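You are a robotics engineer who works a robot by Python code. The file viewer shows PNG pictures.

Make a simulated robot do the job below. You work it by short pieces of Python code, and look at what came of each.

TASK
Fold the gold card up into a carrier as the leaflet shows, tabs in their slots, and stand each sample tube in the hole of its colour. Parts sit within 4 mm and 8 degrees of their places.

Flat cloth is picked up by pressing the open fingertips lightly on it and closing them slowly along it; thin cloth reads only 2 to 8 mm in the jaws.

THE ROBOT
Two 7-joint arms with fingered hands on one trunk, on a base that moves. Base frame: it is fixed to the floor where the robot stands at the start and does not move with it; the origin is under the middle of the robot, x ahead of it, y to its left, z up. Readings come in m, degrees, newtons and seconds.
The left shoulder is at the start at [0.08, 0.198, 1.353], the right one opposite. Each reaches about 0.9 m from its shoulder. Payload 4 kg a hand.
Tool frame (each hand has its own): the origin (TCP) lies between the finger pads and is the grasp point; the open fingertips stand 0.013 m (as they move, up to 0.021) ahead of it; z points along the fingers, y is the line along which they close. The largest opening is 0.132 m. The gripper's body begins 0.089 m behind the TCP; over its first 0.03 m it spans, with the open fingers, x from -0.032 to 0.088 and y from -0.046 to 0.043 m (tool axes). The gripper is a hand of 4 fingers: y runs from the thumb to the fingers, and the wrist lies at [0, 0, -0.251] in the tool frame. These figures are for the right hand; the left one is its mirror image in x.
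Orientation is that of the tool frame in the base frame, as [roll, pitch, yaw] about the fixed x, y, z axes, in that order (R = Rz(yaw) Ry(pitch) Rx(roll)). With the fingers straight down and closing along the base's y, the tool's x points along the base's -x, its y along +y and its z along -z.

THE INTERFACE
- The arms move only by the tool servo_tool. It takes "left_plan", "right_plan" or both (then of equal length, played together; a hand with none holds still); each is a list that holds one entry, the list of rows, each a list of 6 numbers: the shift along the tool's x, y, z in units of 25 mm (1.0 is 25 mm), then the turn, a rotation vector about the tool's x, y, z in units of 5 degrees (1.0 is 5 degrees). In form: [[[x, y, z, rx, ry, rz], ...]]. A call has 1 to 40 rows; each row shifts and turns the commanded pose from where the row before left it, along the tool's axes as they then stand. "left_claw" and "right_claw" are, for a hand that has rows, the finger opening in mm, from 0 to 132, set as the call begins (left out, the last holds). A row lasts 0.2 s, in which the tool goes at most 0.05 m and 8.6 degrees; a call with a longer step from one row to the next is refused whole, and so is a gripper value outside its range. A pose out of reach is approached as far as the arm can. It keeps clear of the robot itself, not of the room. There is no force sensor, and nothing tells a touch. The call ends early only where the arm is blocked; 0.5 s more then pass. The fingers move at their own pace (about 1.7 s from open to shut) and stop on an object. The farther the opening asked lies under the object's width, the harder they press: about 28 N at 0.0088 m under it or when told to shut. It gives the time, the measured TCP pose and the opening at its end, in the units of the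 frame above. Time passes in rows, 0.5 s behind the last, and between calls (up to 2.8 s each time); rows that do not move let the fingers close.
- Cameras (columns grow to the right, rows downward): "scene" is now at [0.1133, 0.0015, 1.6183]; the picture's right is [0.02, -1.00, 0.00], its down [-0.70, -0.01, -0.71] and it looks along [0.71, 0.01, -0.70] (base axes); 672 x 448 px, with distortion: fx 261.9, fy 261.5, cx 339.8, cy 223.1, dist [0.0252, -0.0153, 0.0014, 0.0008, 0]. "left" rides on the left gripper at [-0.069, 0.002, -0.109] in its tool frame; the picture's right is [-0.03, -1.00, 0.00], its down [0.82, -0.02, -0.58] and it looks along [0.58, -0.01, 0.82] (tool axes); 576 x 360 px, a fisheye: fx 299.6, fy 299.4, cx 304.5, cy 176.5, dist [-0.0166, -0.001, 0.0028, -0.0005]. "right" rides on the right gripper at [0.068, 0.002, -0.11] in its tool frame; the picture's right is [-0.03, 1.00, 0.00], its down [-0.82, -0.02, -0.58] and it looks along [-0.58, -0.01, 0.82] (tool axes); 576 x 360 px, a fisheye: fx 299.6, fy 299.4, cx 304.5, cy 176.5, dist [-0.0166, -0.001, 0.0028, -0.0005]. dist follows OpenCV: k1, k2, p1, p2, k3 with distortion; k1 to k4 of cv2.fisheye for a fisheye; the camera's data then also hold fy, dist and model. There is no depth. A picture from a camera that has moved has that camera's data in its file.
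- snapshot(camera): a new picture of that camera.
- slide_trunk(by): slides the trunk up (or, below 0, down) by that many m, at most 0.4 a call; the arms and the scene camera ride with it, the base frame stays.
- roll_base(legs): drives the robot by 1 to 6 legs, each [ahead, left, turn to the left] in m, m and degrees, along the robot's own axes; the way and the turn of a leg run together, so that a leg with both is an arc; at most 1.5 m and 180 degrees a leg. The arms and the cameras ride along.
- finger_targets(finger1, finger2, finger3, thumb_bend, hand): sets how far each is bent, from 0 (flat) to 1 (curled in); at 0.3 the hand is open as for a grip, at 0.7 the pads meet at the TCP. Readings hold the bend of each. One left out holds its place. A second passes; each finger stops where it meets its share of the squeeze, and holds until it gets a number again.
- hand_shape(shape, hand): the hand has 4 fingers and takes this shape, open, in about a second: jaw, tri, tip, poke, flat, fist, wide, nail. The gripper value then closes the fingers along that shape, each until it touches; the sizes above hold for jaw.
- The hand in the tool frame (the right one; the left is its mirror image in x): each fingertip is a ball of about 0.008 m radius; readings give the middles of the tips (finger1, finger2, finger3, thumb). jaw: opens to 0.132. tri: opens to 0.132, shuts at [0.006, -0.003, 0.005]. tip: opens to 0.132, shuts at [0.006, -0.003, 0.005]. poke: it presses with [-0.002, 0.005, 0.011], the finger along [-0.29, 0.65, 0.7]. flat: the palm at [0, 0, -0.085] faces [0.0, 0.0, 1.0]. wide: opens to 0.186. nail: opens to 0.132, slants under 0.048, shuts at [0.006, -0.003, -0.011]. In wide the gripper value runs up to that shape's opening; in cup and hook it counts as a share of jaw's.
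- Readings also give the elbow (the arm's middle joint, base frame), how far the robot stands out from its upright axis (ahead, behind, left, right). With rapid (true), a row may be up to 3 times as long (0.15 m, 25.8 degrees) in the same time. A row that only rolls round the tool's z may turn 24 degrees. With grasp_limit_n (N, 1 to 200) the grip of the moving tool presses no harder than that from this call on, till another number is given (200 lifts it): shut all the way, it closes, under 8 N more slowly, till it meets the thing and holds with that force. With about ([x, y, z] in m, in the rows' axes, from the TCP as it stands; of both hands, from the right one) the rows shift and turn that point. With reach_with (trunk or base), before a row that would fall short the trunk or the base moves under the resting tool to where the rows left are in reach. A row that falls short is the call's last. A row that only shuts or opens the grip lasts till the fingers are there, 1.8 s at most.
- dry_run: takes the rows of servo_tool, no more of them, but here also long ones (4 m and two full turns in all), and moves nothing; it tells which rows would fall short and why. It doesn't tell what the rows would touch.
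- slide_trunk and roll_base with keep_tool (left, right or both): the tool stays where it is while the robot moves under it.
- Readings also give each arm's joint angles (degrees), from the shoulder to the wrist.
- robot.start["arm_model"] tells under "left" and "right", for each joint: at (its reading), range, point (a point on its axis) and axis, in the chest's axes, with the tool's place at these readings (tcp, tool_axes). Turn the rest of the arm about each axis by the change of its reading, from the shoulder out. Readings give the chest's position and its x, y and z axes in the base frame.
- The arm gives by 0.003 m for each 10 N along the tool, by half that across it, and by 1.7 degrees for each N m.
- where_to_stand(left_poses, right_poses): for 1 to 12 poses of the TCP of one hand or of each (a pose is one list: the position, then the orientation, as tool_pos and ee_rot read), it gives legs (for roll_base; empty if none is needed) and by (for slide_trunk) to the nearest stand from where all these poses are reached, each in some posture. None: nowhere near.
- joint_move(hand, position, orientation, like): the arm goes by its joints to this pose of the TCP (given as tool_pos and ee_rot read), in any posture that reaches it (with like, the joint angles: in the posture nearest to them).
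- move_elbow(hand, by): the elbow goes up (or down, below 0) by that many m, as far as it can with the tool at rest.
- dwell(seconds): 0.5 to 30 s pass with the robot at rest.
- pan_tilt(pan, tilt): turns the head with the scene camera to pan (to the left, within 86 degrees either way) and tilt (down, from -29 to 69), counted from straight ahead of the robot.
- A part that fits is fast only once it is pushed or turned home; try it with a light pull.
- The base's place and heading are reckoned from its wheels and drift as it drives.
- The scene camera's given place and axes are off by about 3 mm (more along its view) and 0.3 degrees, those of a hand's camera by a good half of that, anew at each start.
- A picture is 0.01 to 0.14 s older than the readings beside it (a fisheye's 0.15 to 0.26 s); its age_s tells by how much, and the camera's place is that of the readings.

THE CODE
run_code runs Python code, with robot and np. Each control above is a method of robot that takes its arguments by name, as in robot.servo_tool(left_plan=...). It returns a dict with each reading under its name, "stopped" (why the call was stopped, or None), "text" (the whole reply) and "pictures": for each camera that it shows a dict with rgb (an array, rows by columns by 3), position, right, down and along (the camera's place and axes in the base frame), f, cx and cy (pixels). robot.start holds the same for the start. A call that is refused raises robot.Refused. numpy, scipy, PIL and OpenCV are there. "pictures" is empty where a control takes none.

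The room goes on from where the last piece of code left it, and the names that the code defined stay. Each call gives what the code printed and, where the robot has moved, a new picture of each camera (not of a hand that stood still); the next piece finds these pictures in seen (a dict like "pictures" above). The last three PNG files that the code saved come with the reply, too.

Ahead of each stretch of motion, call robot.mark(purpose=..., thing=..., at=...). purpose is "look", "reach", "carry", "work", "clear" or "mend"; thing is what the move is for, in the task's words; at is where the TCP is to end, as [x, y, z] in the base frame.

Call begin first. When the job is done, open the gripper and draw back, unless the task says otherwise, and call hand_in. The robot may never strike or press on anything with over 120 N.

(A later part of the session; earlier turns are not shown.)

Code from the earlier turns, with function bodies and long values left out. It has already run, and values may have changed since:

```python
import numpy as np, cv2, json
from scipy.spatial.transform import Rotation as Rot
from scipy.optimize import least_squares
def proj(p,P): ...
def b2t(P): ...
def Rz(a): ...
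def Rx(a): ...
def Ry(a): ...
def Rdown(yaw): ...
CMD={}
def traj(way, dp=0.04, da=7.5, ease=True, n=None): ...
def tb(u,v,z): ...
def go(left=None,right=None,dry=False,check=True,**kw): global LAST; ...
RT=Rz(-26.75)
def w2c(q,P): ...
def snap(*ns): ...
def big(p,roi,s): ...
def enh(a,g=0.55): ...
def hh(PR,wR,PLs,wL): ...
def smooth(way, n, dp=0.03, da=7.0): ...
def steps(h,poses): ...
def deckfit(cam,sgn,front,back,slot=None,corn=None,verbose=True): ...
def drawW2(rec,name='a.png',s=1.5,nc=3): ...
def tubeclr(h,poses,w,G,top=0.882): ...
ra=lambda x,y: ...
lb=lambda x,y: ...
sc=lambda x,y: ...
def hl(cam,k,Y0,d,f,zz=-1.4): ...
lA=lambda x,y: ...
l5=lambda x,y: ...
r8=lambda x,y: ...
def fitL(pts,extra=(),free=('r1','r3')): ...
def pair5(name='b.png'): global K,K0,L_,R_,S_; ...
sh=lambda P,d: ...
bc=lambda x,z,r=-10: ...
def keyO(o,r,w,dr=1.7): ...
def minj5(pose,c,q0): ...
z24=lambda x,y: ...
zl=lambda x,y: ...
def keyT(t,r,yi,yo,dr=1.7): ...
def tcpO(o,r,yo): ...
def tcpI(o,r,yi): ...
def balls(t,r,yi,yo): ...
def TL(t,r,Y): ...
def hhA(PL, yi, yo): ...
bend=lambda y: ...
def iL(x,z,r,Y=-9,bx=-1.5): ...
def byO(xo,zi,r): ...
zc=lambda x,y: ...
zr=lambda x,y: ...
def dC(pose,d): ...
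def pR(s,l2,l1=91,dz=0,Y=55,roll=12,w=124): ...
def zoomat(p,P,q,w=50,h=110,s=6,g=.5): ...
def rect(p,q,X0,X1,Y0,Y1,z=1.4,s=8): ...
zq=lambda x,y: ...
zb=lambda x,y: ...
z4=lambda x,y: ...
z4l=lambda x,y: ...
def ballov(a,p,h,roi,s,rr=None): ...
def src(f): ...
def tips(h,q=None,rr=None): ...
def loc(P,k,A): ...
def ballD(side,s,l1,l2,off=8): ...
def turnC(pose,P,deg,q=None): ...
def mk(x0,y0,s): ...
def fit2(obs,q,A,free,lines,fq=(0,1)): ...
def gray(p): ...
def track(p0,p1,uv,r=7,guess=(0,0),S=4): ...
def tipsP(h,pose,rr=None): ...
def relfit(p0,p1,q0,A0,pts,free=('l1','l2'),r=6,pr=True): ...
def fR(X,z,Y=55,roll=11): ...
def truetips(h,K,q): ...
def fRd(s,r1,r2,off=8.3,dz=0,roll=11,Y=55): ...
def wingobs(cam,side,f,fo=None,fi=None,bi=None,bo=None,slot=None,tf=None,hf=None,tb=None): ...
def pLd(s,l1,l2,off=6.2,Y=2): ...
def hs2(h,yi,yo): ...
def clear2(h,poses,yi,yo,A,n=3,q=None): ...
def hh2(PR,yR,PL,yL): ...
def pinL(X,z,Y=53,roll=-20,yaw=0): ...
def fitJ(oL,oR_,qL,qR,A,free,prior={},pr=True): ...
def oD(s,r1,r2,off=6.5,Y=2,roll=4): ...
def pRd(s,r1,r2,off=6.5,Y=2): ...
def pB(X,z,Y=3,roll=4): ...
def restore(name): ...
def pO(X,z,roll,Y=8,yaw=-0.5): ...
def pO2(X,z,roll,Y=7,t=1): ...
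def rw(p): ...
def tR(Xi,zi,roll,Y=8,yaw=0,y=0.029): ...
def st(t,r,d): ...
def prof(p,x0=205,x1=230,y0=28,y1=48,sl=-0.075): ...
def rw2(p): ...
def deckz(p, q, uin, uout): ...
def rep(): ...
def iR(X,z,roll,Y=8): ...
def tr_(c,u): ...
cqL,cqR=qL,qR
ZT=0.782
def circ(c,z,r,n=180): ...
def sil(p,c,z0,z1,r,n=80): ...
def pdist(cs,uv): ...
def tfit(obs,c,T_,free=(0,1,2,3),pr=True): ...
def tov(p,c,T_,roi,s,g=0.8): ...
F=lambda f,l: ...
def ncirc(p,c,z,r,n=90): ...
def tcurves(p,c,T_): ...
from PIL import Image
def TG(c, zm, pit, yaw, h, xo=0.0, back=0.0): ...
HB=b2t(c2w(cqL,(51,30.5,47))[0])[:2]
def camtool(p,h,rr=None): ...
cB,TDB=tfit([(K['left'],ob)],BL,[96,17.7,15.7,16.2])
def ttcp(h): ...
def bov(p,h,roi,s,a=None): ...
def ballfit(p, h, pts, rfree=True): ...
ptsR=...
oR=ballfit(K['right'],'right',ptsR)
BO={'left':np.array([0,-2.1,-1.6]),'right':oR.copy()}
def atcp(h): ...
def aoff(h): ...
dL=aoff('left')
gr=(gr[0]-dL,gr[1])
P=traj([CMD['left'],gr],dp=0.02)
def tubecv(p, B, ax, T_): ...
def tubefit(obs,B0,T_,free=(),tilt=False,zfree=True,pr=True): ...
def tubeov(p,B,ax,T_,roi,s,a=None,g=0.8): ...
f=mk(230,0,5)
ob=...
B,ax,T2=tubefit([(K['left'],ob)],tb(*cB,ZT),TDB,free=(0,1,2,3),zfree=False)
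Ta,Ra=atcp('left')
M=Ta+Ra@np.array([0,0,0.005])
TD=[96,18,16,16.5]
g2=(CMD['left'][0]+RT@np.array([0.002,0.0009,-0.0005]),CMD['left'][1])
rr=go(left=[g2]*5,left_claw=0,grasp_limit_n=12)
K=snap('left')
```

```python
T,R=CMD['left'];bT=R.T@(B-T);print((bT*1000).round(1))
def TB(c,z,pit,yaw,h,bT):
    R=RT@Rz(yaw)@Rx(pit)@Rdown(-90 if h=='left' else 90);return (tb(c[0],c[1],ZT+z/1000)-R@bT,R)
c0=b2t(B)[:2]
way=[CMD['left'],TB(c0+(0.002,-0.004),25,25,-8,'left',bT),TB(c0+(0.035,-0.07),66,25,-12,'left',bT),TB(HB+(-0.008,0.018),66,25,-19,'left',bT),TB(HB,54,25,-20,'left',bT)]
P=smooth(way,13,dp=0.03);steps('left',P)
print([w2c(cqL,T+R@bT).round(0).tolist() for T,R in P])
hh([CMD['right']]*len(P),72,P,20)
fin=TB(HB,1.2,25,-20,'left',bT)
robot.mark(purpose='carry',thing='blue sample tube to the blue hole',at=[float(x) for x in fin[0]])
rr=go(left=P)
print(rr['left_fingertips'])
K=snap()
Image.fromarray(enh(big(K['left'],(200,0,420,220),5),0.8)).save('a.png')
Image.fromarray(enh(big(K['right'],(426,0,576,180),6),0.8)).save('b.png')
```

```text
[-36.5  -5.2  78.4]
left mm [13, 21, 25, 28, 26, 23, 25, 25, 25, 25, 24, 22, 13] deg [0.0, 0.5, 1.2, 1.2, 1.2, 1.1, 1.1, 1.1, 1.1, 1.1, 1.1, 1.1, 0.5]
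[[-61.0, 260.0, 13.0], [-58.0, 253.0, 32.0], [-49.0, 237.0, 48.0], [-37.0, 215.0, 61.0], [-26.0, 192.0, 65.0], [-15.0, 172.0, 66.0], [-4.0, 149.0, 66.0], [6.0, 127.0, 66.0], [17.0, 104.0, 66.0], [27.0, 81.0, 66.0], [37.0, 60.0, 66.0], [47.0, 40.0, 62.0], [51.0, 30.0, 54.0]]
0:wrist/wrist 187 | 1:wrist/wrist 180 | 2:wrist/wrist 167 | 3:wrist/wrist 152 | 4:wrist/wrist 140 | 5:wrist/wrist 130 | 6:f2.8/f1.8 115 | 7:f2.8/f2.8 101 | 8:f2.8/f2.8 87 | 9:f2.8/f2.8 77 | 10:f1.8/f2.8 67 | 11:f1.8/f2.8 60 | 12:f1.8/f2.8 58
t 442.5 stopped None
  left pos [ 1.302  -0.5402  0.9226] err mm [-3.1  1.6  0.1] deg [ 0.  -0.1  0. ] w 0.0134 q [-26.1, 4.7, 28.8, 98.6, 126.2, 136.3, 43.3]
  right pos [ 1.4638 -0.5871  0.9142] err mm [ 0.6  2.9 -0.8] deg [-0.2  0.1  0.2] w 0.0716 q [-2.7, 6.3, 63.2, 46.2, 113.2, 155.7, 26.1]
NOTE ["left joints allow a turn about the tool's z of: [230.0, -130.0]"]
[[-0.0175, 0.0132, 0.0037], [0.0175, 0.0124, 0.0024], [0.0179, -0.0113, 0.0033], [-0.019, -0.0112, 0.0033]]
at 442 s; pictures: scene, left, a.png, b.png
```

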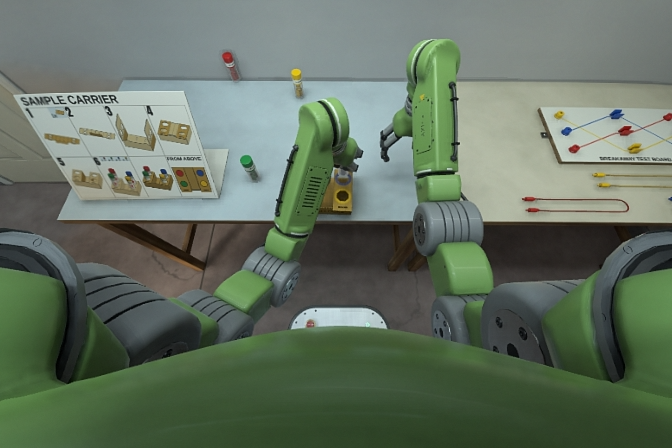

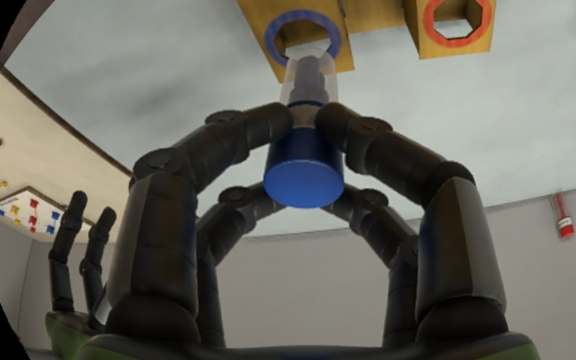

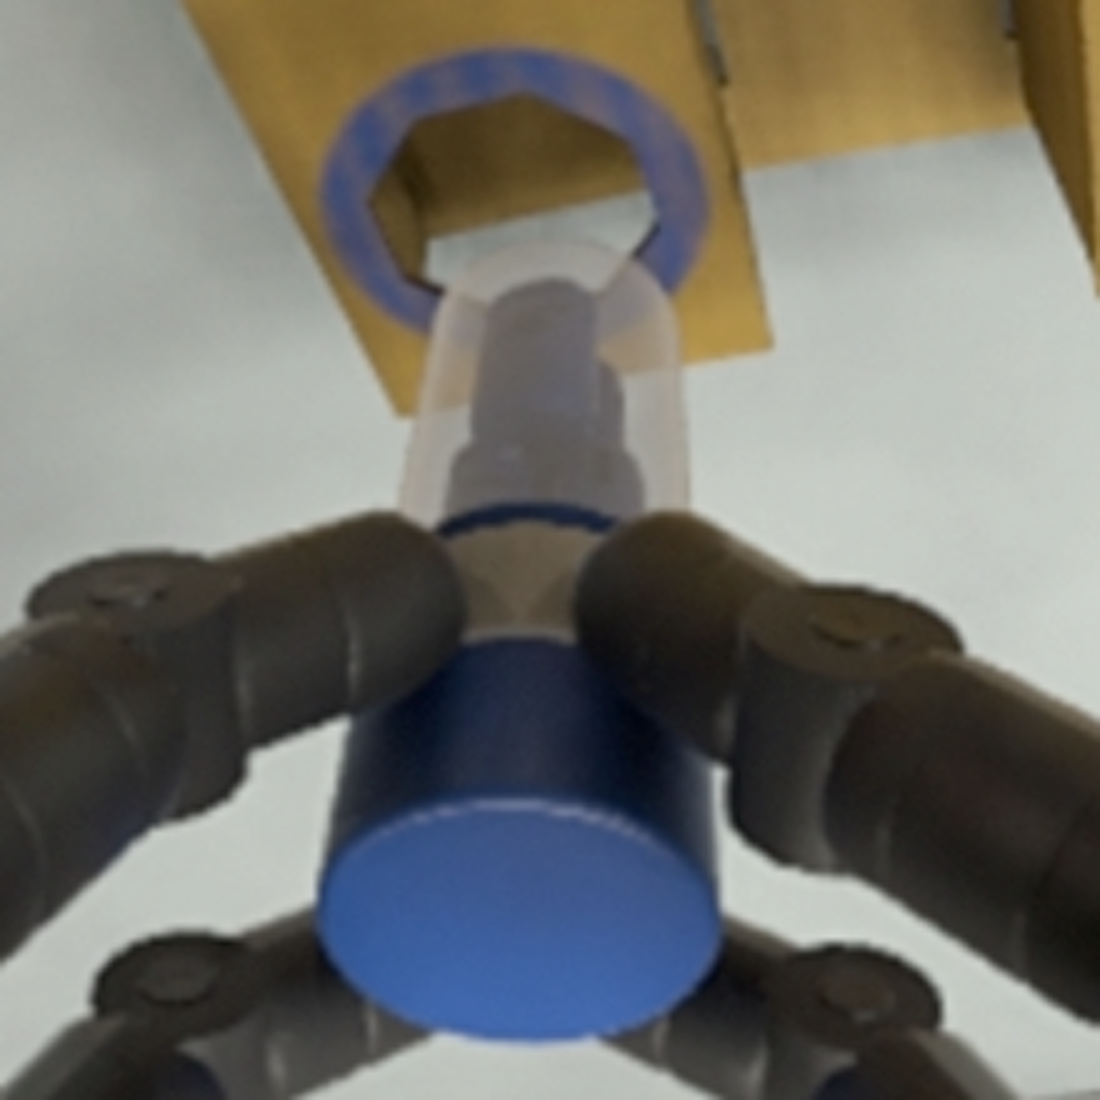

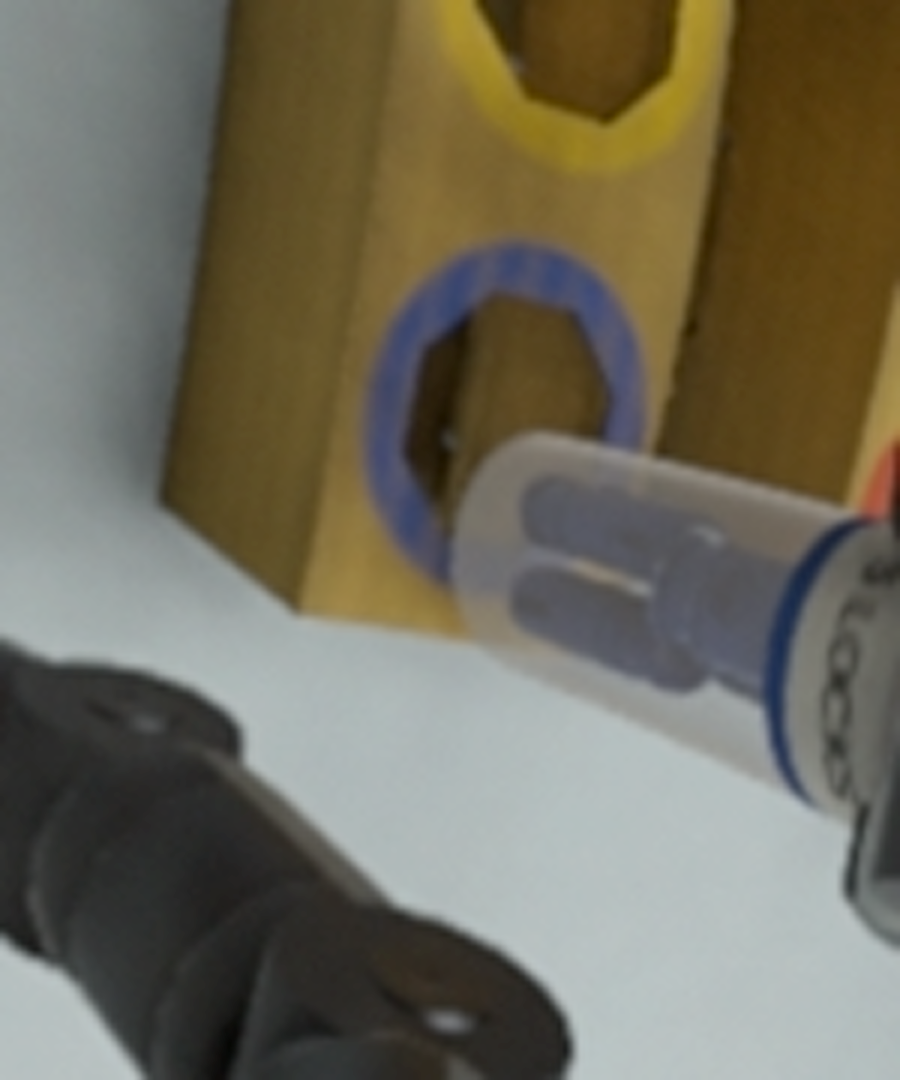

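```python
f=mk(200,0,5)
oL_=dict(bot=F(f,[(470,268),(510,247),(560,240),(610,249),(650,276)]),body=F(f,[(432,330),(415,420),(400,500),(680,340),(686,420),(690,490)]),
 capb=F(f,[(480,642),(525,637),(565,642)]),cap=F(f,[(345,740),(328,840),(714,780),(719,870)]),
 top=F(f,[(318,915),(345,980),(420,1025),(520,1042),(620,1027),(695,985),(722,925),(520,802),(420,815),(620,822)]))
f=mk(426,0,6)
oR_=dict(bot=F(f,[(520,437),(480,465),(456,520),(455,580),(480,640)]),body=F(f,[(600,442),(720,474),(840,508),(560,685),(660,733),(760,780)]))
T,R=CMD['left'];B0=T+R@bT
Ta,Ra=atcp('left')
for obs in ([(K['left'],oL_)],[(K['left'],oL_),(K['right'],oR_)]):
    B1,ax1,_=tubefit(obs,B0,TD,tilt=True)
    print('axis in tool',(Ra.T@ax1).round(3),'deg',np.degrees(np.arcsin(Ra.T@ax1))[:2].round(1),'bottom in tool',(Ra.T@(B1-Ta)*1000).round(1),'card',w2c(cqL,B1).round(1))
B1,ax1,_=tubefit([(K['left'],oL_)],B0,TD,tilt=True)
a=tubeov(K['left'],B1,ax1,TD,(200,0,420,220),4);b=tubeov(K['right'],B1,ax1,TD,(400,0,576,220),4)
Image.fromarray(np.hstack([a,b])).save('a.png')
```

```text
bottom [0.8735 0.1297 0.8395] axis [-0.017 -0.186  0.982] [96.  18.  16.  16.5] rms 0.50
axis in tool [ 0.253  0.049 -0.966] deg [14.6  2.8] bottom in tool [-19.1  -4.   83.5] card [51.9 46.5 57. ]
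bottom [0.8734 0.129  0.8397] axis [-0.017 -0.183  0.983] [96.  18.  16.  16.5] rms 0.53
axis in tool [ 0.255  0.048 -0.966] deg [14.8  2.7] bottom in tool [-19.6  -3.8  83. ] card [51.8 45.8 57.2]
bottom [0.8735 0.1297 0.8395] axis [-0.017 -0.186  0.982] [96.  18.  16.  16.5] rms 0.50
at 442 s; pictures: a.png
```

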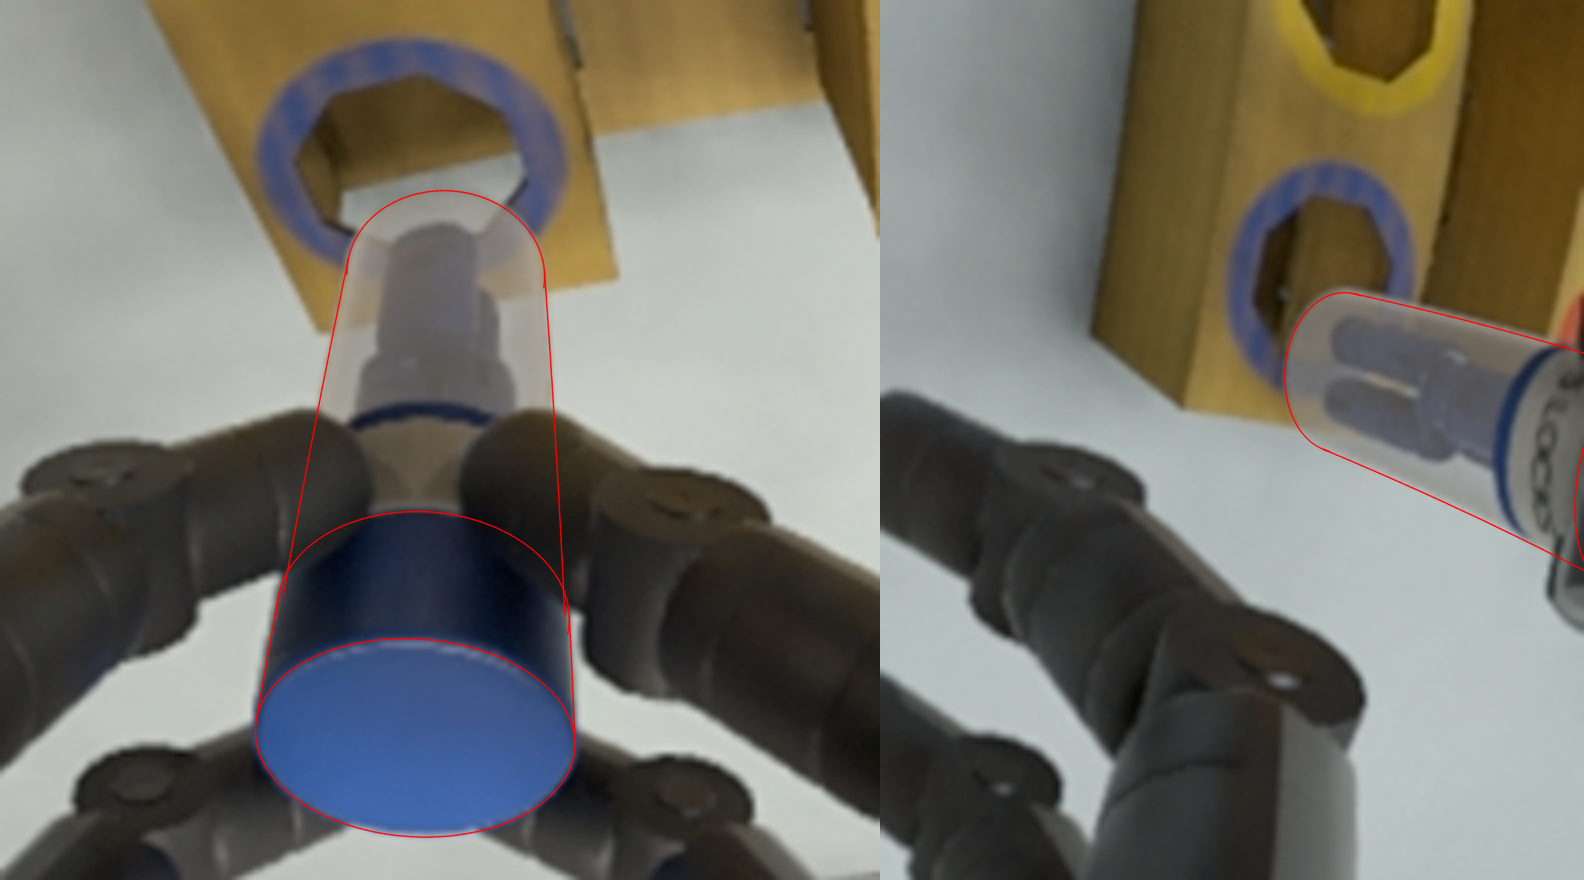

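```python
def octv(c,a,R_=None):
    an=np.radians(22.5+45*np.arange(8));return c+(np.c_[np.cos(an),np.sin(an),0*an]*a/2/np.cos(np.pi/8)/1000)@(RT@Rz(cqL[2])).T
def holefit(obs,c0,zfree=True,a=None,rr_=None):
    def un(x): return c0+RT@(x[:3]*[1,1,zfree])/1000,(a or 34+x[3]),(rr_ or 23+x[4])
    def rs(x):
        c,af,r=un(x);o=[];an=np.linspace(0,2*np.pi,120)
        for p,pts in obs:
            ring=[proj(p,c+np.c_[np.cos(an),np.sin(an),0*an]*r/1000)];vv=proj(p,octv(c,af))
            o+=[pdist(ring,np.array(u)) for u in pts.get('ring',[])]
            for u in pts.get('v',[]):
                d=vv-u;o+=list(d[np.linalg.norm(d,axis=1).argmin()])
        return np.r_[o,x*0.003]
    f_=least_squares(rs,np.zeros(5)+0.01,loss='soft_l1');c,af,r=un(f_.x)
    print('hole',b2t(c).round(4),'flats %.1f ring %.1f rms %.2f'%(af,r,np.sqrt(np.mean(f_.fun[:-5]**2))));return c,af,r
f=mk(200,0,5)
hL=dict(ring=F(f,[(320,195),(345,120),(420,65),(510,47),(600,62),(675,120),(707,205),(695,262),(335,260),(380,312)]),v=F(f,[(368,203),(413,123),(525,90),(630,140),(660,228)]))
f=mk(426,0,6)
hR=dict(ring=F(f,[(365,420),(385,330),(440,265),(520,241),(595,268),(637,335),(647,410),(375,500),(410,555)]),v=F(f,[(490,293),(575,308),(612,395),(422,348),(403,445)]))
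c0=tb(*HB,0.8295)
Hc,af,rg=holefit([(K['left'],hL),(K['right'],hR)],c0)
holefit([(K['left'],hL)],c0,zfree=False);holefit([(K['right'],hR)],c0,zfree=False)
print('tube bottom - hole',(RT.T@(B1-Hc)*1000).round(1))
```

```text
hole [0.8745 0.1143 0.8285] flats 34.6 ring 25.0 rms 0.51
hole [0.8742 0.1139 0.8295] flats 34.4 ring 24.8 rms 0.34
hole [0.8755 0.1138 0.8295] flats 34.1 ring 24.9 rms 0.51
tube bottom - hole [-1.  15.4 11. ]
at 442 s; pictures: none, as the robot has not moved
```

```python
def upright(h,B,ax,Bgoal,axgoal=np.array([0,0,1.])):
    # CMD pose that takes the held tube (B, ax as seen) to Bgoal, axgoal
    T,R=CMD[h];Ta,Ra=atcp(h);v=np.cross(ax,axgoal);s=np.linalg.norm(v)
    Rr=Rot.from_rotvec(v/s*np.arcsin(s)).as_matrix() if s>1e-9 else np.eye(3)
    return (T+(Bgoal+Rr@(Ta-B)-Ta),Rr@R)
g=upright('left',B1,ax1,Hc+np.array([0,0,0.005]))
P=traj([CMD['left'],g],n=4);steps('left',P)
rr=go(left=P)
print(rr['left_fingertips'])
K=snap('left','right')
Image.fromarray(enh(big(K['left'],(200,0,420,220),5),0.8)).save('a.png')
Image.fromarray(enh(big(K['right'],(426,0,576,180),6),0.8)).save('b.png')
```

```text
left mm [1, 2, 2, 1] deg [1.8, 3.6, 3.6, 1.8]
t 443.8 stopped None
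  left pos [ 1.3046 -0.5411  0.9183] err mm [-2.9  1.2 -0.2] deg [ 0.1 -0.   0.1] w 0.0129 q [-24.4, 9.7, 34.3, 84.8, 118.9, 151.1, 32.7]
  right pos [ 1.4639 -0.5872  0.9141] err mm [ 0.7  2.8 -0.9] deg [-0.2  0.1  0.2] w 0.0716 q [-2.7, 6.2, 63.3, 46.2, 113.1, 155.8, 26.0]
NOTE ["left joints allow a turn about the tool's z of: [220.0, -150.0]"]
[[-0.0175, 0.0132, 0.0037], [0.0175, 0.0124, 0.0024], [0.0177, -0.0108, 0.004], [-0.019, -0.0112, 0.0033]]
at 444 s; pictures: scene, left, a.png, b.png
```

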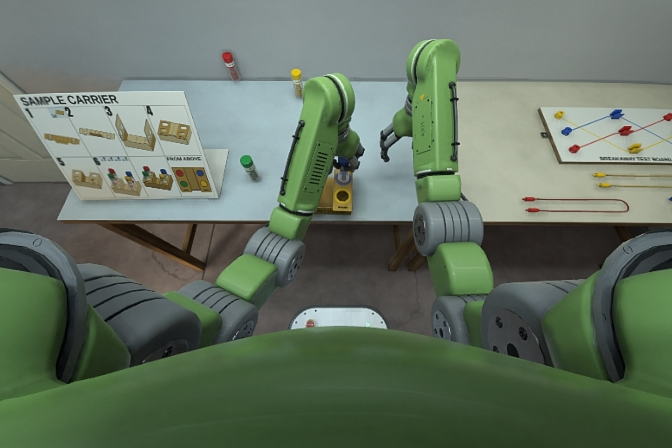

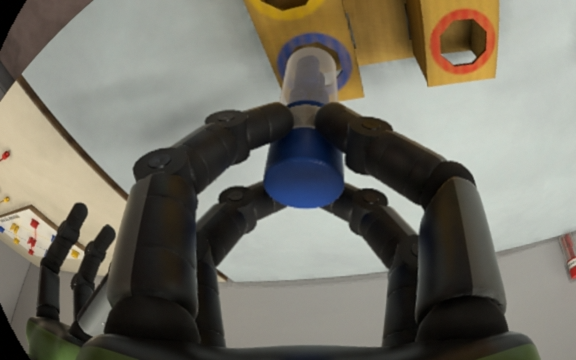

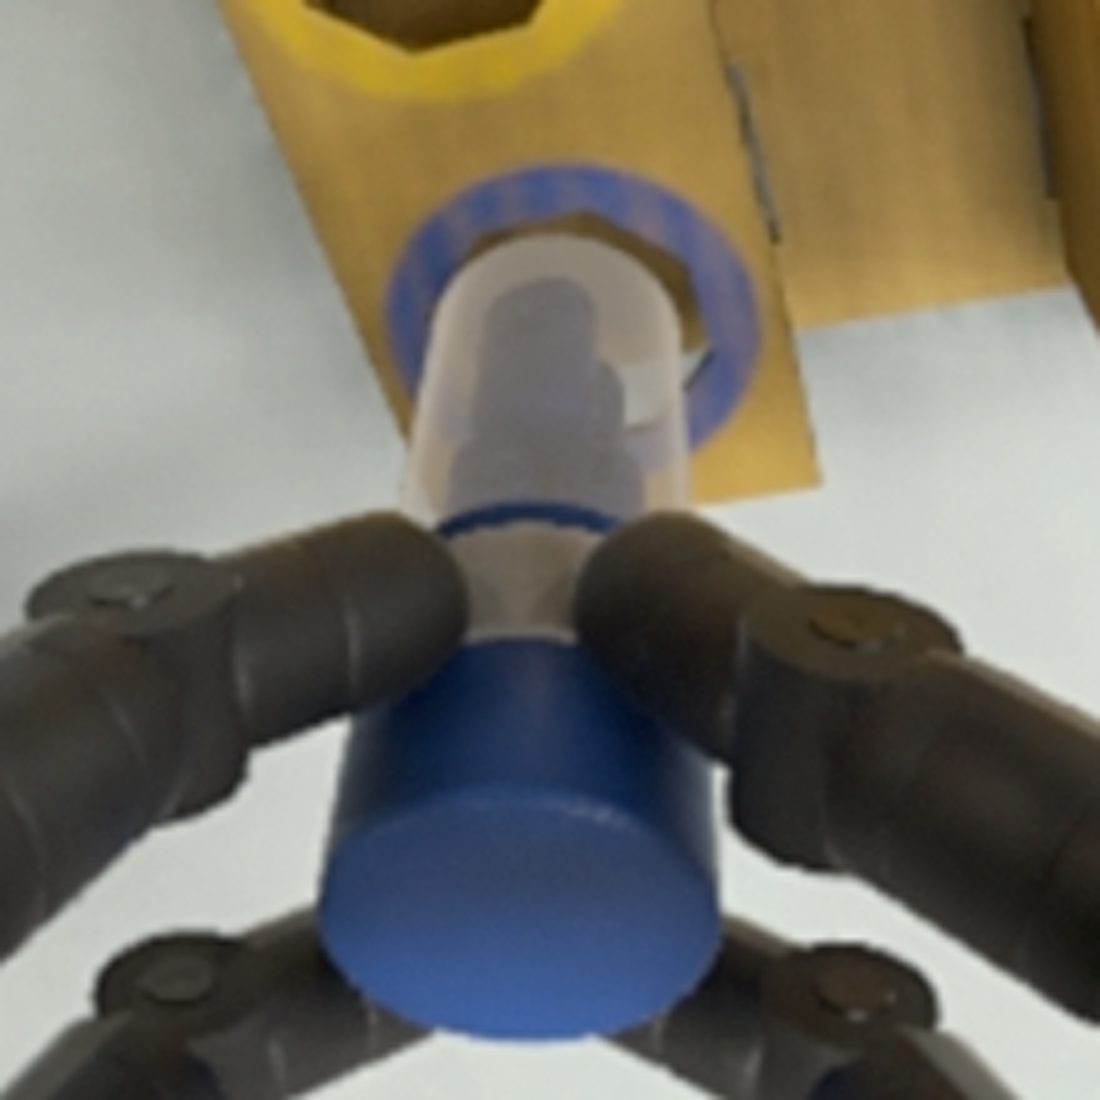

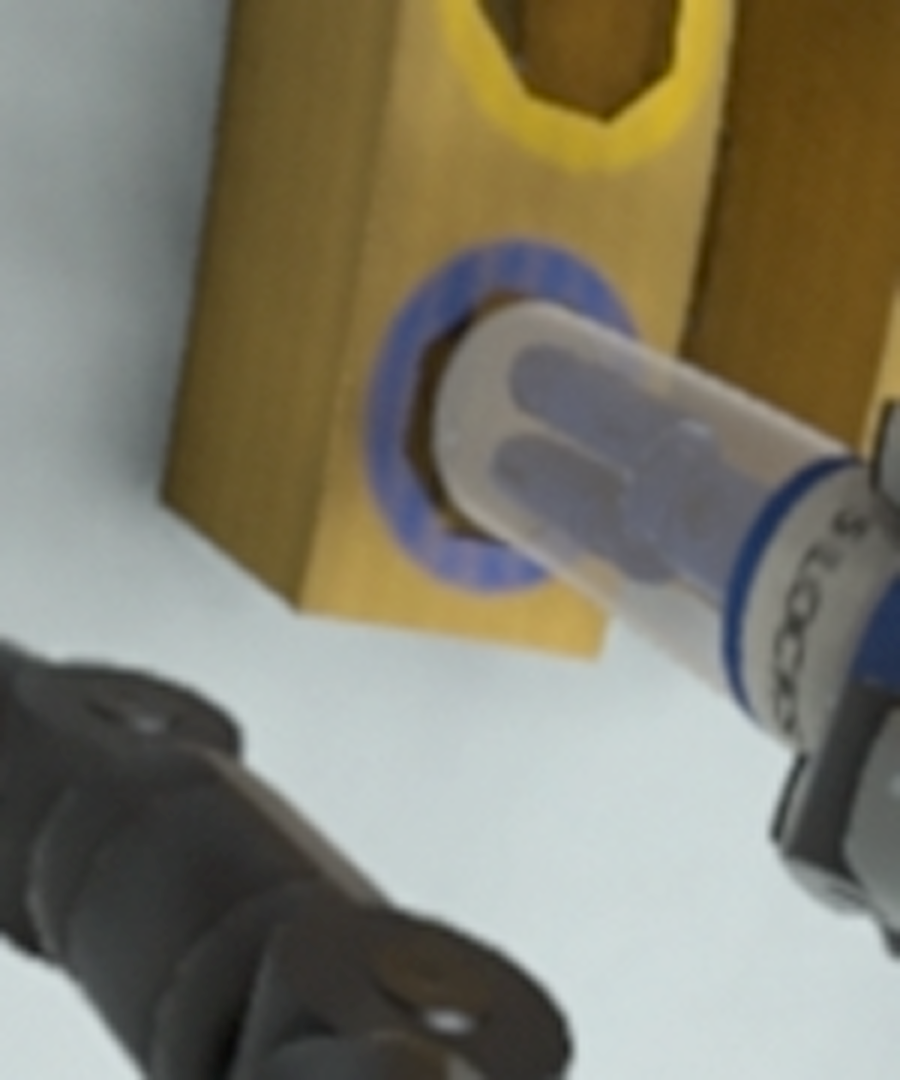

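```python
f=mk(200,0,5)
oL_['bot']=F(f,[(470,262),(510,241),(560,234),(610,243),(650,272)])
hL=dict(ring=F(f,[(387,305),(410,238),(480,182),(570,162),(660,180),(730,232),(760,315),(745,390),(700,445),(400,380)]),v=F(f,[(476,240),(585,212),(690,265),(714,351)]))
f=mk(426,0,6)
oR_=dict(bot=F(f,[(520,302),(470,332),(440,385),(434,440),(455,495)]),body=F(f,[(590,320),(720,387),(840,452),(520,552),(620,622),(720,695)]))
hR=dict(ring=F(f,[(365,420),(385,330),(440,265),(520,239),(595,266),(635,330),(375,500),(410,555),(480,592),(540,582)]),v=F(f,[(490,293),(422,348),(403,445),(450,530)]))
def rel(K,oL,oR,hL,hR,B0,H0,h='left'):
    B2,ax2,_=tubefit([(K['left'],oL),(K['right'],oR)],B0,TD,tilt=True)
    H2,_,_=holefit([(K['left'],hL),(K['right'],hR)],H0,a=34.5,rr_=24.9)
    print('tube bottom - hole',(RT.T@(B2-H2)*1000).round(1));return B2,ax2,H2
B2,ax2,H2=rel(K,oL_,oR_,hL,hR,Hc+np.array([0,0,0.005]),Hc)
a=tubeov(K['left'],B2,ax2,TD,(250,10,370,130),7);b=tubeov(K['right'],B2,ax2,TD,(456,10,576,130),7)
def hov(a,p,c,roi,s):
    for v in (octv(c,34.5),c+np.c_[np.cos(np.linspace(0,6.283,80)),np.sin(np.linspace(0,6.283,80)),np.zeros(80)]*0.0249):
        uv=(proj(p,v)-roi[:2]+.5)*s-.5;cv2.polylines(a,[(uv*8).round().astype(np.int32)],True,(0,255,0),1,cv2.LINE_AA,3)
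    return a
Image.fromarray(np.hstack([hov(a,K['left'],H2,(250,10,370,130),7),hov(b,K['right'],H2,(456,10,576,130),7)])).save('a.png')
```

```text
bottom [0.875  0.1133 0.8339] axis [0.002 0.017 1.   ] [96.  18.  16.  16.5] rms 0.90
hole [0.8737 0.1156 0.828 ] flats 34.5 ring 24.9 rms 1.49
tube bottom - hole [ 1.3 -2.3  5.9]
at 444 s; pictures: a.png
```

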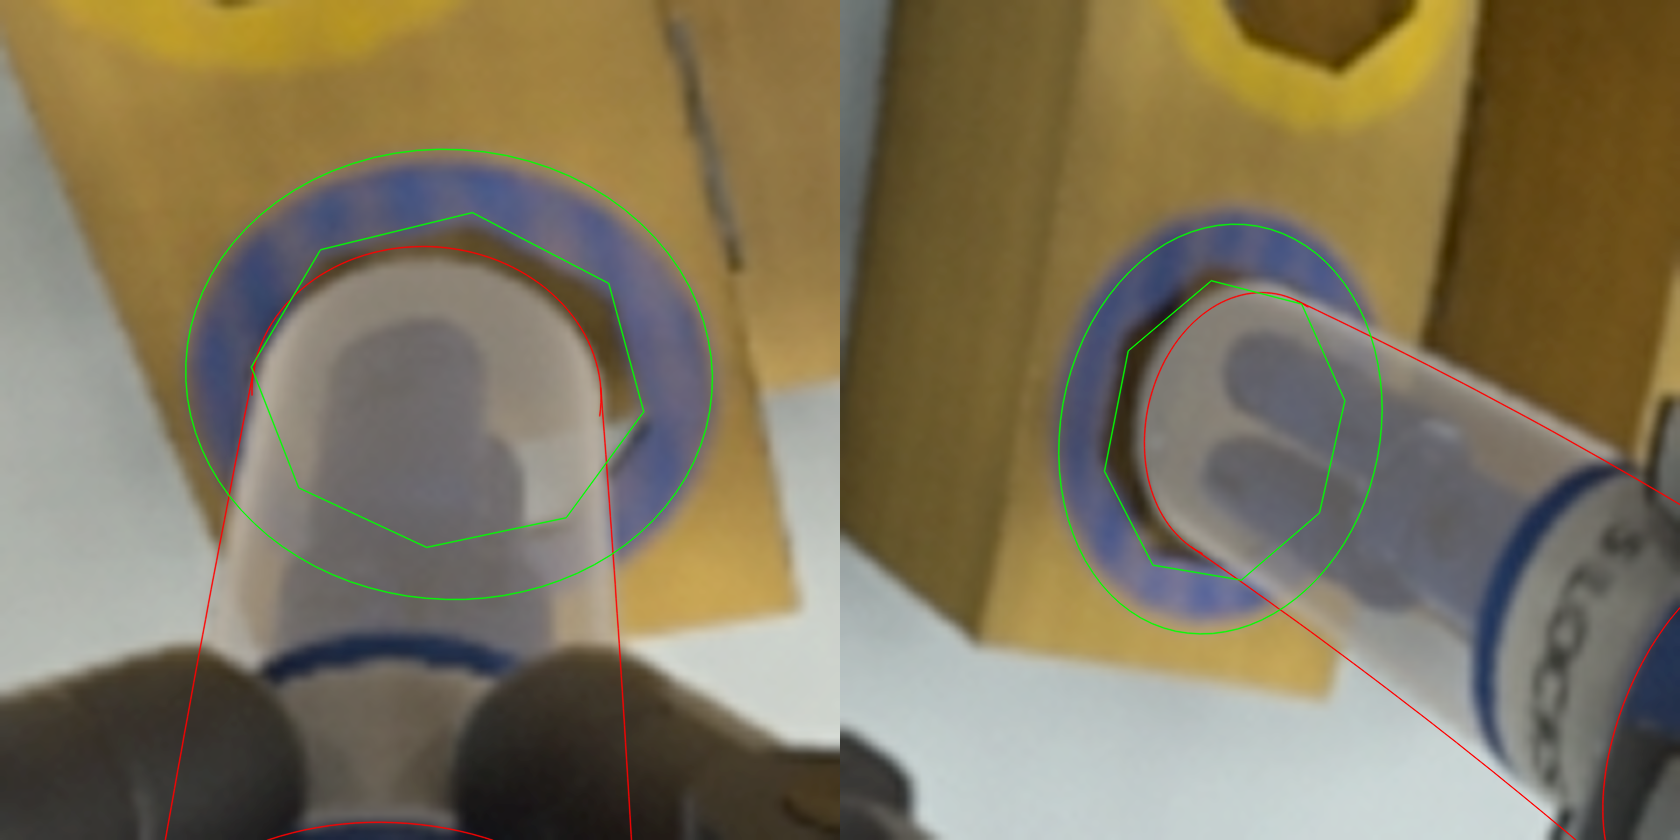

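```python
def relfit(views,B0,H0,ax0=None):
    # views: [(cam, tube pts, hole pts)]; cameras after the first may be shifted
    n=len(views)
    def un(x):
        ps=[views[0][0]]+[dict(views[i][0],position=views[i][0]['position']+RT@x[5+3*i:8+3*i]/1000) for i in range(1,n)]
        return B0+RT@x[:3]/1000,RT@(Rx(x[3])@Ry(x[4]))[:,2],H0+RT@x[5:8]/1000,ps
    an=np.linspace(0,2*np.pi,120)
    def rs(x):
        B,ax,c,ps=un(x);o=[]
        for p,(_,tp,hp) in zip(ps,views):
            cv={k:[proj(p,v) for v in vs] for k,vs in tubecv(p,B,ax,TD).items()}
            for k,us in tp.items(): o+=[pdist(cv[k],np.array(u)) for u in us]
            ring=[proj(p,c+np.c_[np.cos(an),np.sin(an),0*an]*0.0249)];vv=proj(p,octv(c,34.5))
            o+=[pdist(ring,np.array(u)) for u in hp.get('ring',[])]
            for u in hp.get('v',[]):
                d=vv-u;o+=list(d[np.linalg.norm(d,axis=1).argmin()])
        return np.r_[o,x[:7]*0.003,x[7]*0.4,x[8:]*0.15]
    f_=least_squares(rs,np.zeros(5+3*n)+0.01,loss='soft_l1');B,ax,c,ps=un(f_.x)
    print('tube bottom - hole',(RT.T@(B-c)*1000).round(1),'axis',(RT.T@ax).round(3),'hole',b2t(c).round(4),'cam shift',f_.x[8:].round(1),'rms %.2f'%np.sqrt(np.mean(f_.fun[:-len(f_.x)]**2)))
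    return B,ax,c,ps
B2,ax2,H2,ps=relfit([(K['left'],oL_,hL),(K['right'],oR_,hR)],B2,Hc)
relfit([(K['left'],oL_,hL)],B2,H2);relfit([(K['right'],oR_,hR)],B2,Hc)
a=tubeov(ps[0],B2,ax2,TD,(250,10,370,130),7);b=tubeov(ps[1],B2,ax2,TD,(456,10,576,130),7)
Image.fromarray(np.hstack([hov(a,ps[0],H2,(250,10,370,130),7),hov(b,ps[1],H2,(456,10,576,130),7)])).save('a.png')
```

```text
tube bottom - hole [ 1.4 -1.6  4.7] axis [0.005 0.009 1.   ] hole [0.8736 0.1163 0.8286] cam shift [-0.6  2.3  0.8] rms 0.51
tube bottom - hole [ 1.6 -1.6  4.2] axis [0.004 0.009 1.   ] hole [0.8735 0.1162 0.8291] cam shift [] rms 0.50
tube bottom - hole [-0.4 -1.1  2.5] axis [-0.02   0.023  1.   ] hole [0.8751 0.1137 0.8287] cam shift [] rms 0.43
at 444 s; pictures: a.png
```

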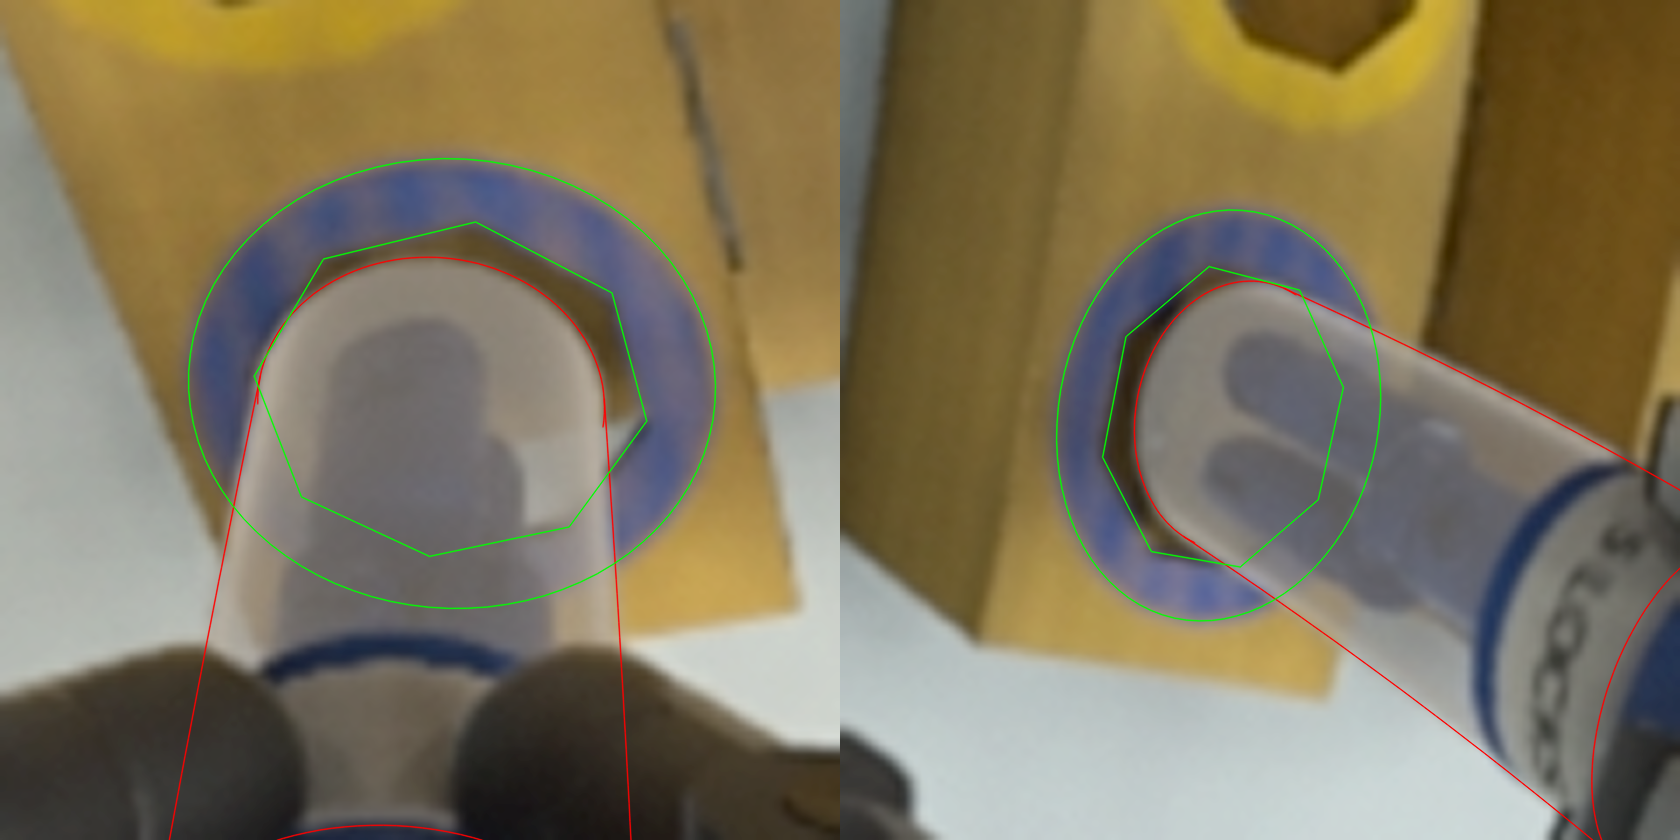

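```python
def dT(P,d): return (P[0]+RT@np.array(d,float)/1000,P[1])
S=CMD['left']
P=[dT(S,(-1.4,1.6,z)) for z in(-0.5,-2,-5,-8.5,-12)]
rr=go(left=P)
print(rr['left_fingertips'])
K=snap('left','right')
a=enh(big(K['left'],(230,0,390,220),5),0.8);b=enh(big(K['right'],(426,0,576,220),5),0.8)
Image.fromarray(np.hstack([a,b])).save('a.png')
```

```text
t 445.3 stopped None
  left pos [ 1.3042 -0.5401  0.9064] err mm [-2.8  0.2 -0.1] deg [ 0.1 -0.   0.1] w 0.0129 q [-24.1, 10.0, 31.4, 86.0, 121.7, 147.8, 35.1]
  right pos [ 1.4639 -0.5871  0.9141] err mm [ 0.7  2.9 -0.9] deg [-0.2  0.1  0.2] w 0.0716 q [-2.7, 6.2, 63.2, 46.2, 113.2, 155.8, 26.0]
NOTE ["left joints allow a turn about the tool's z of: [220.0, -140.0]"]
[[-0.0175, 0.0132, 0.0037], [0.0175, 0.0124, 0.0024], [0.0177, -0.0108, 0.004], [-0.019, -0.0112, 0.0033]]
at 445 s; pictures: scene, left, a.png
```

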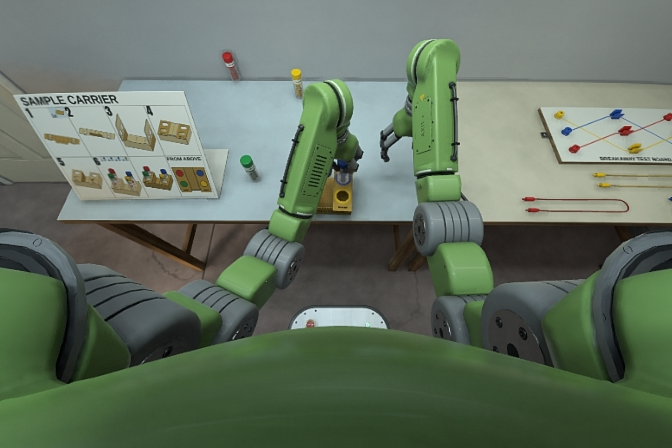

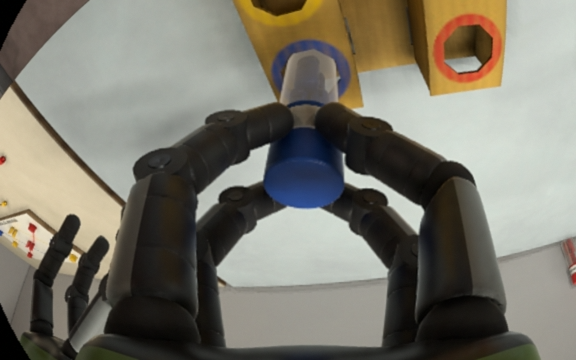

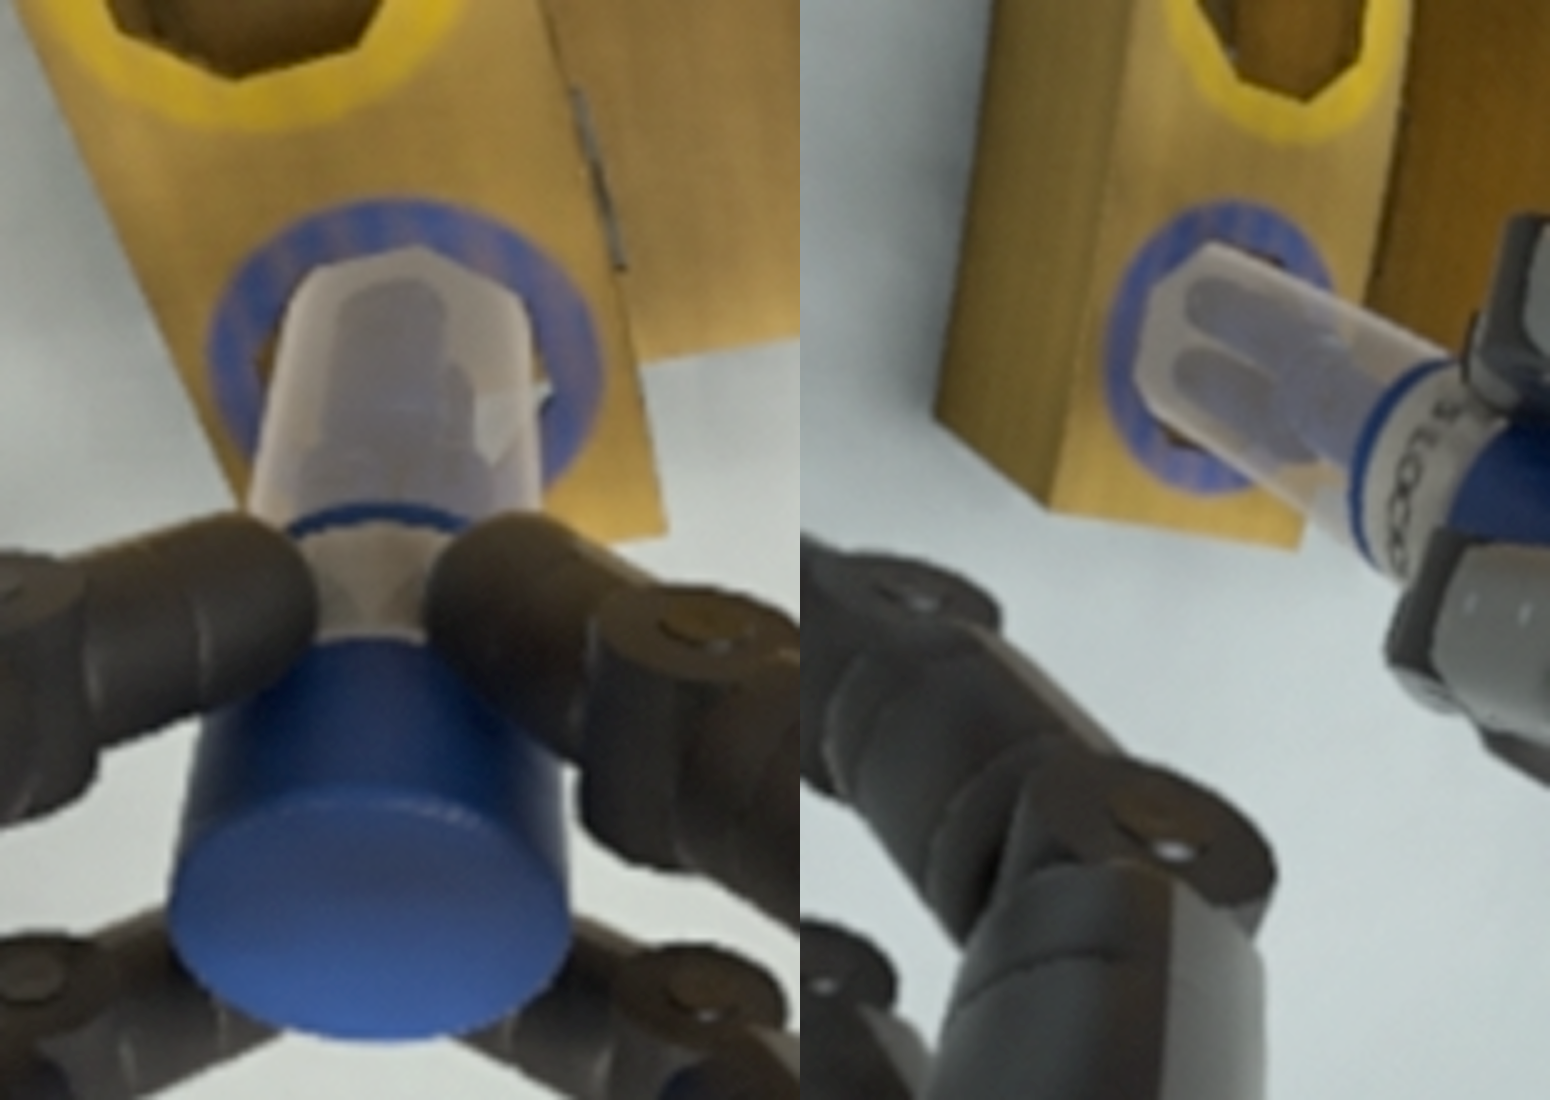

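```python
S=CMD['left']
P=[dT(S,(0,-0.2*z/-38,z)) for z in(-6,-15,-24,-31,-35.5,-38)]
rr=go(left=P)
print(rr['left_fingertips'])
K=snap('left','right')
a=enh(big(K['left'],(230,0,390,220),5),0.8);b=enh(big(K['right'],(426,0,576,220),5),0.8)
Image.fromarray(np.hstack([a,b])).save('a.png')
```

```text
t 447.0 stopped None
  left pos [ 1.3038 -0.5413  0.8695] err mm [-3.1 -0.9  1. ] deg [ 0.1 -0.1  0.1] w 0.0134 q [-24.1, 11.0, 23.7, 89.2, 127.9, 139.8, 41.3]
  right pos [ 1.4638 -0.5873  0.9142] err mm [ 0.6  2.7 -0.8] deg [-0.2  0.1  0.2] w 0.0716 q [-2.7, 6.2, 64.4, 45.2, 112.5, 156.6, 25.3]
NOTE ["left joints allow a turn about the tool's z of: [220.0, -130.0]"]
[[-0.0175, 0.0132, 0.0037], [0.0178, 0.0121, 0.0039], [0.0184, -0.0115, 0.0022], [-0.019, -0.0112, 0.0033]]
at 447 s; pictures: scene, left, a.png
```

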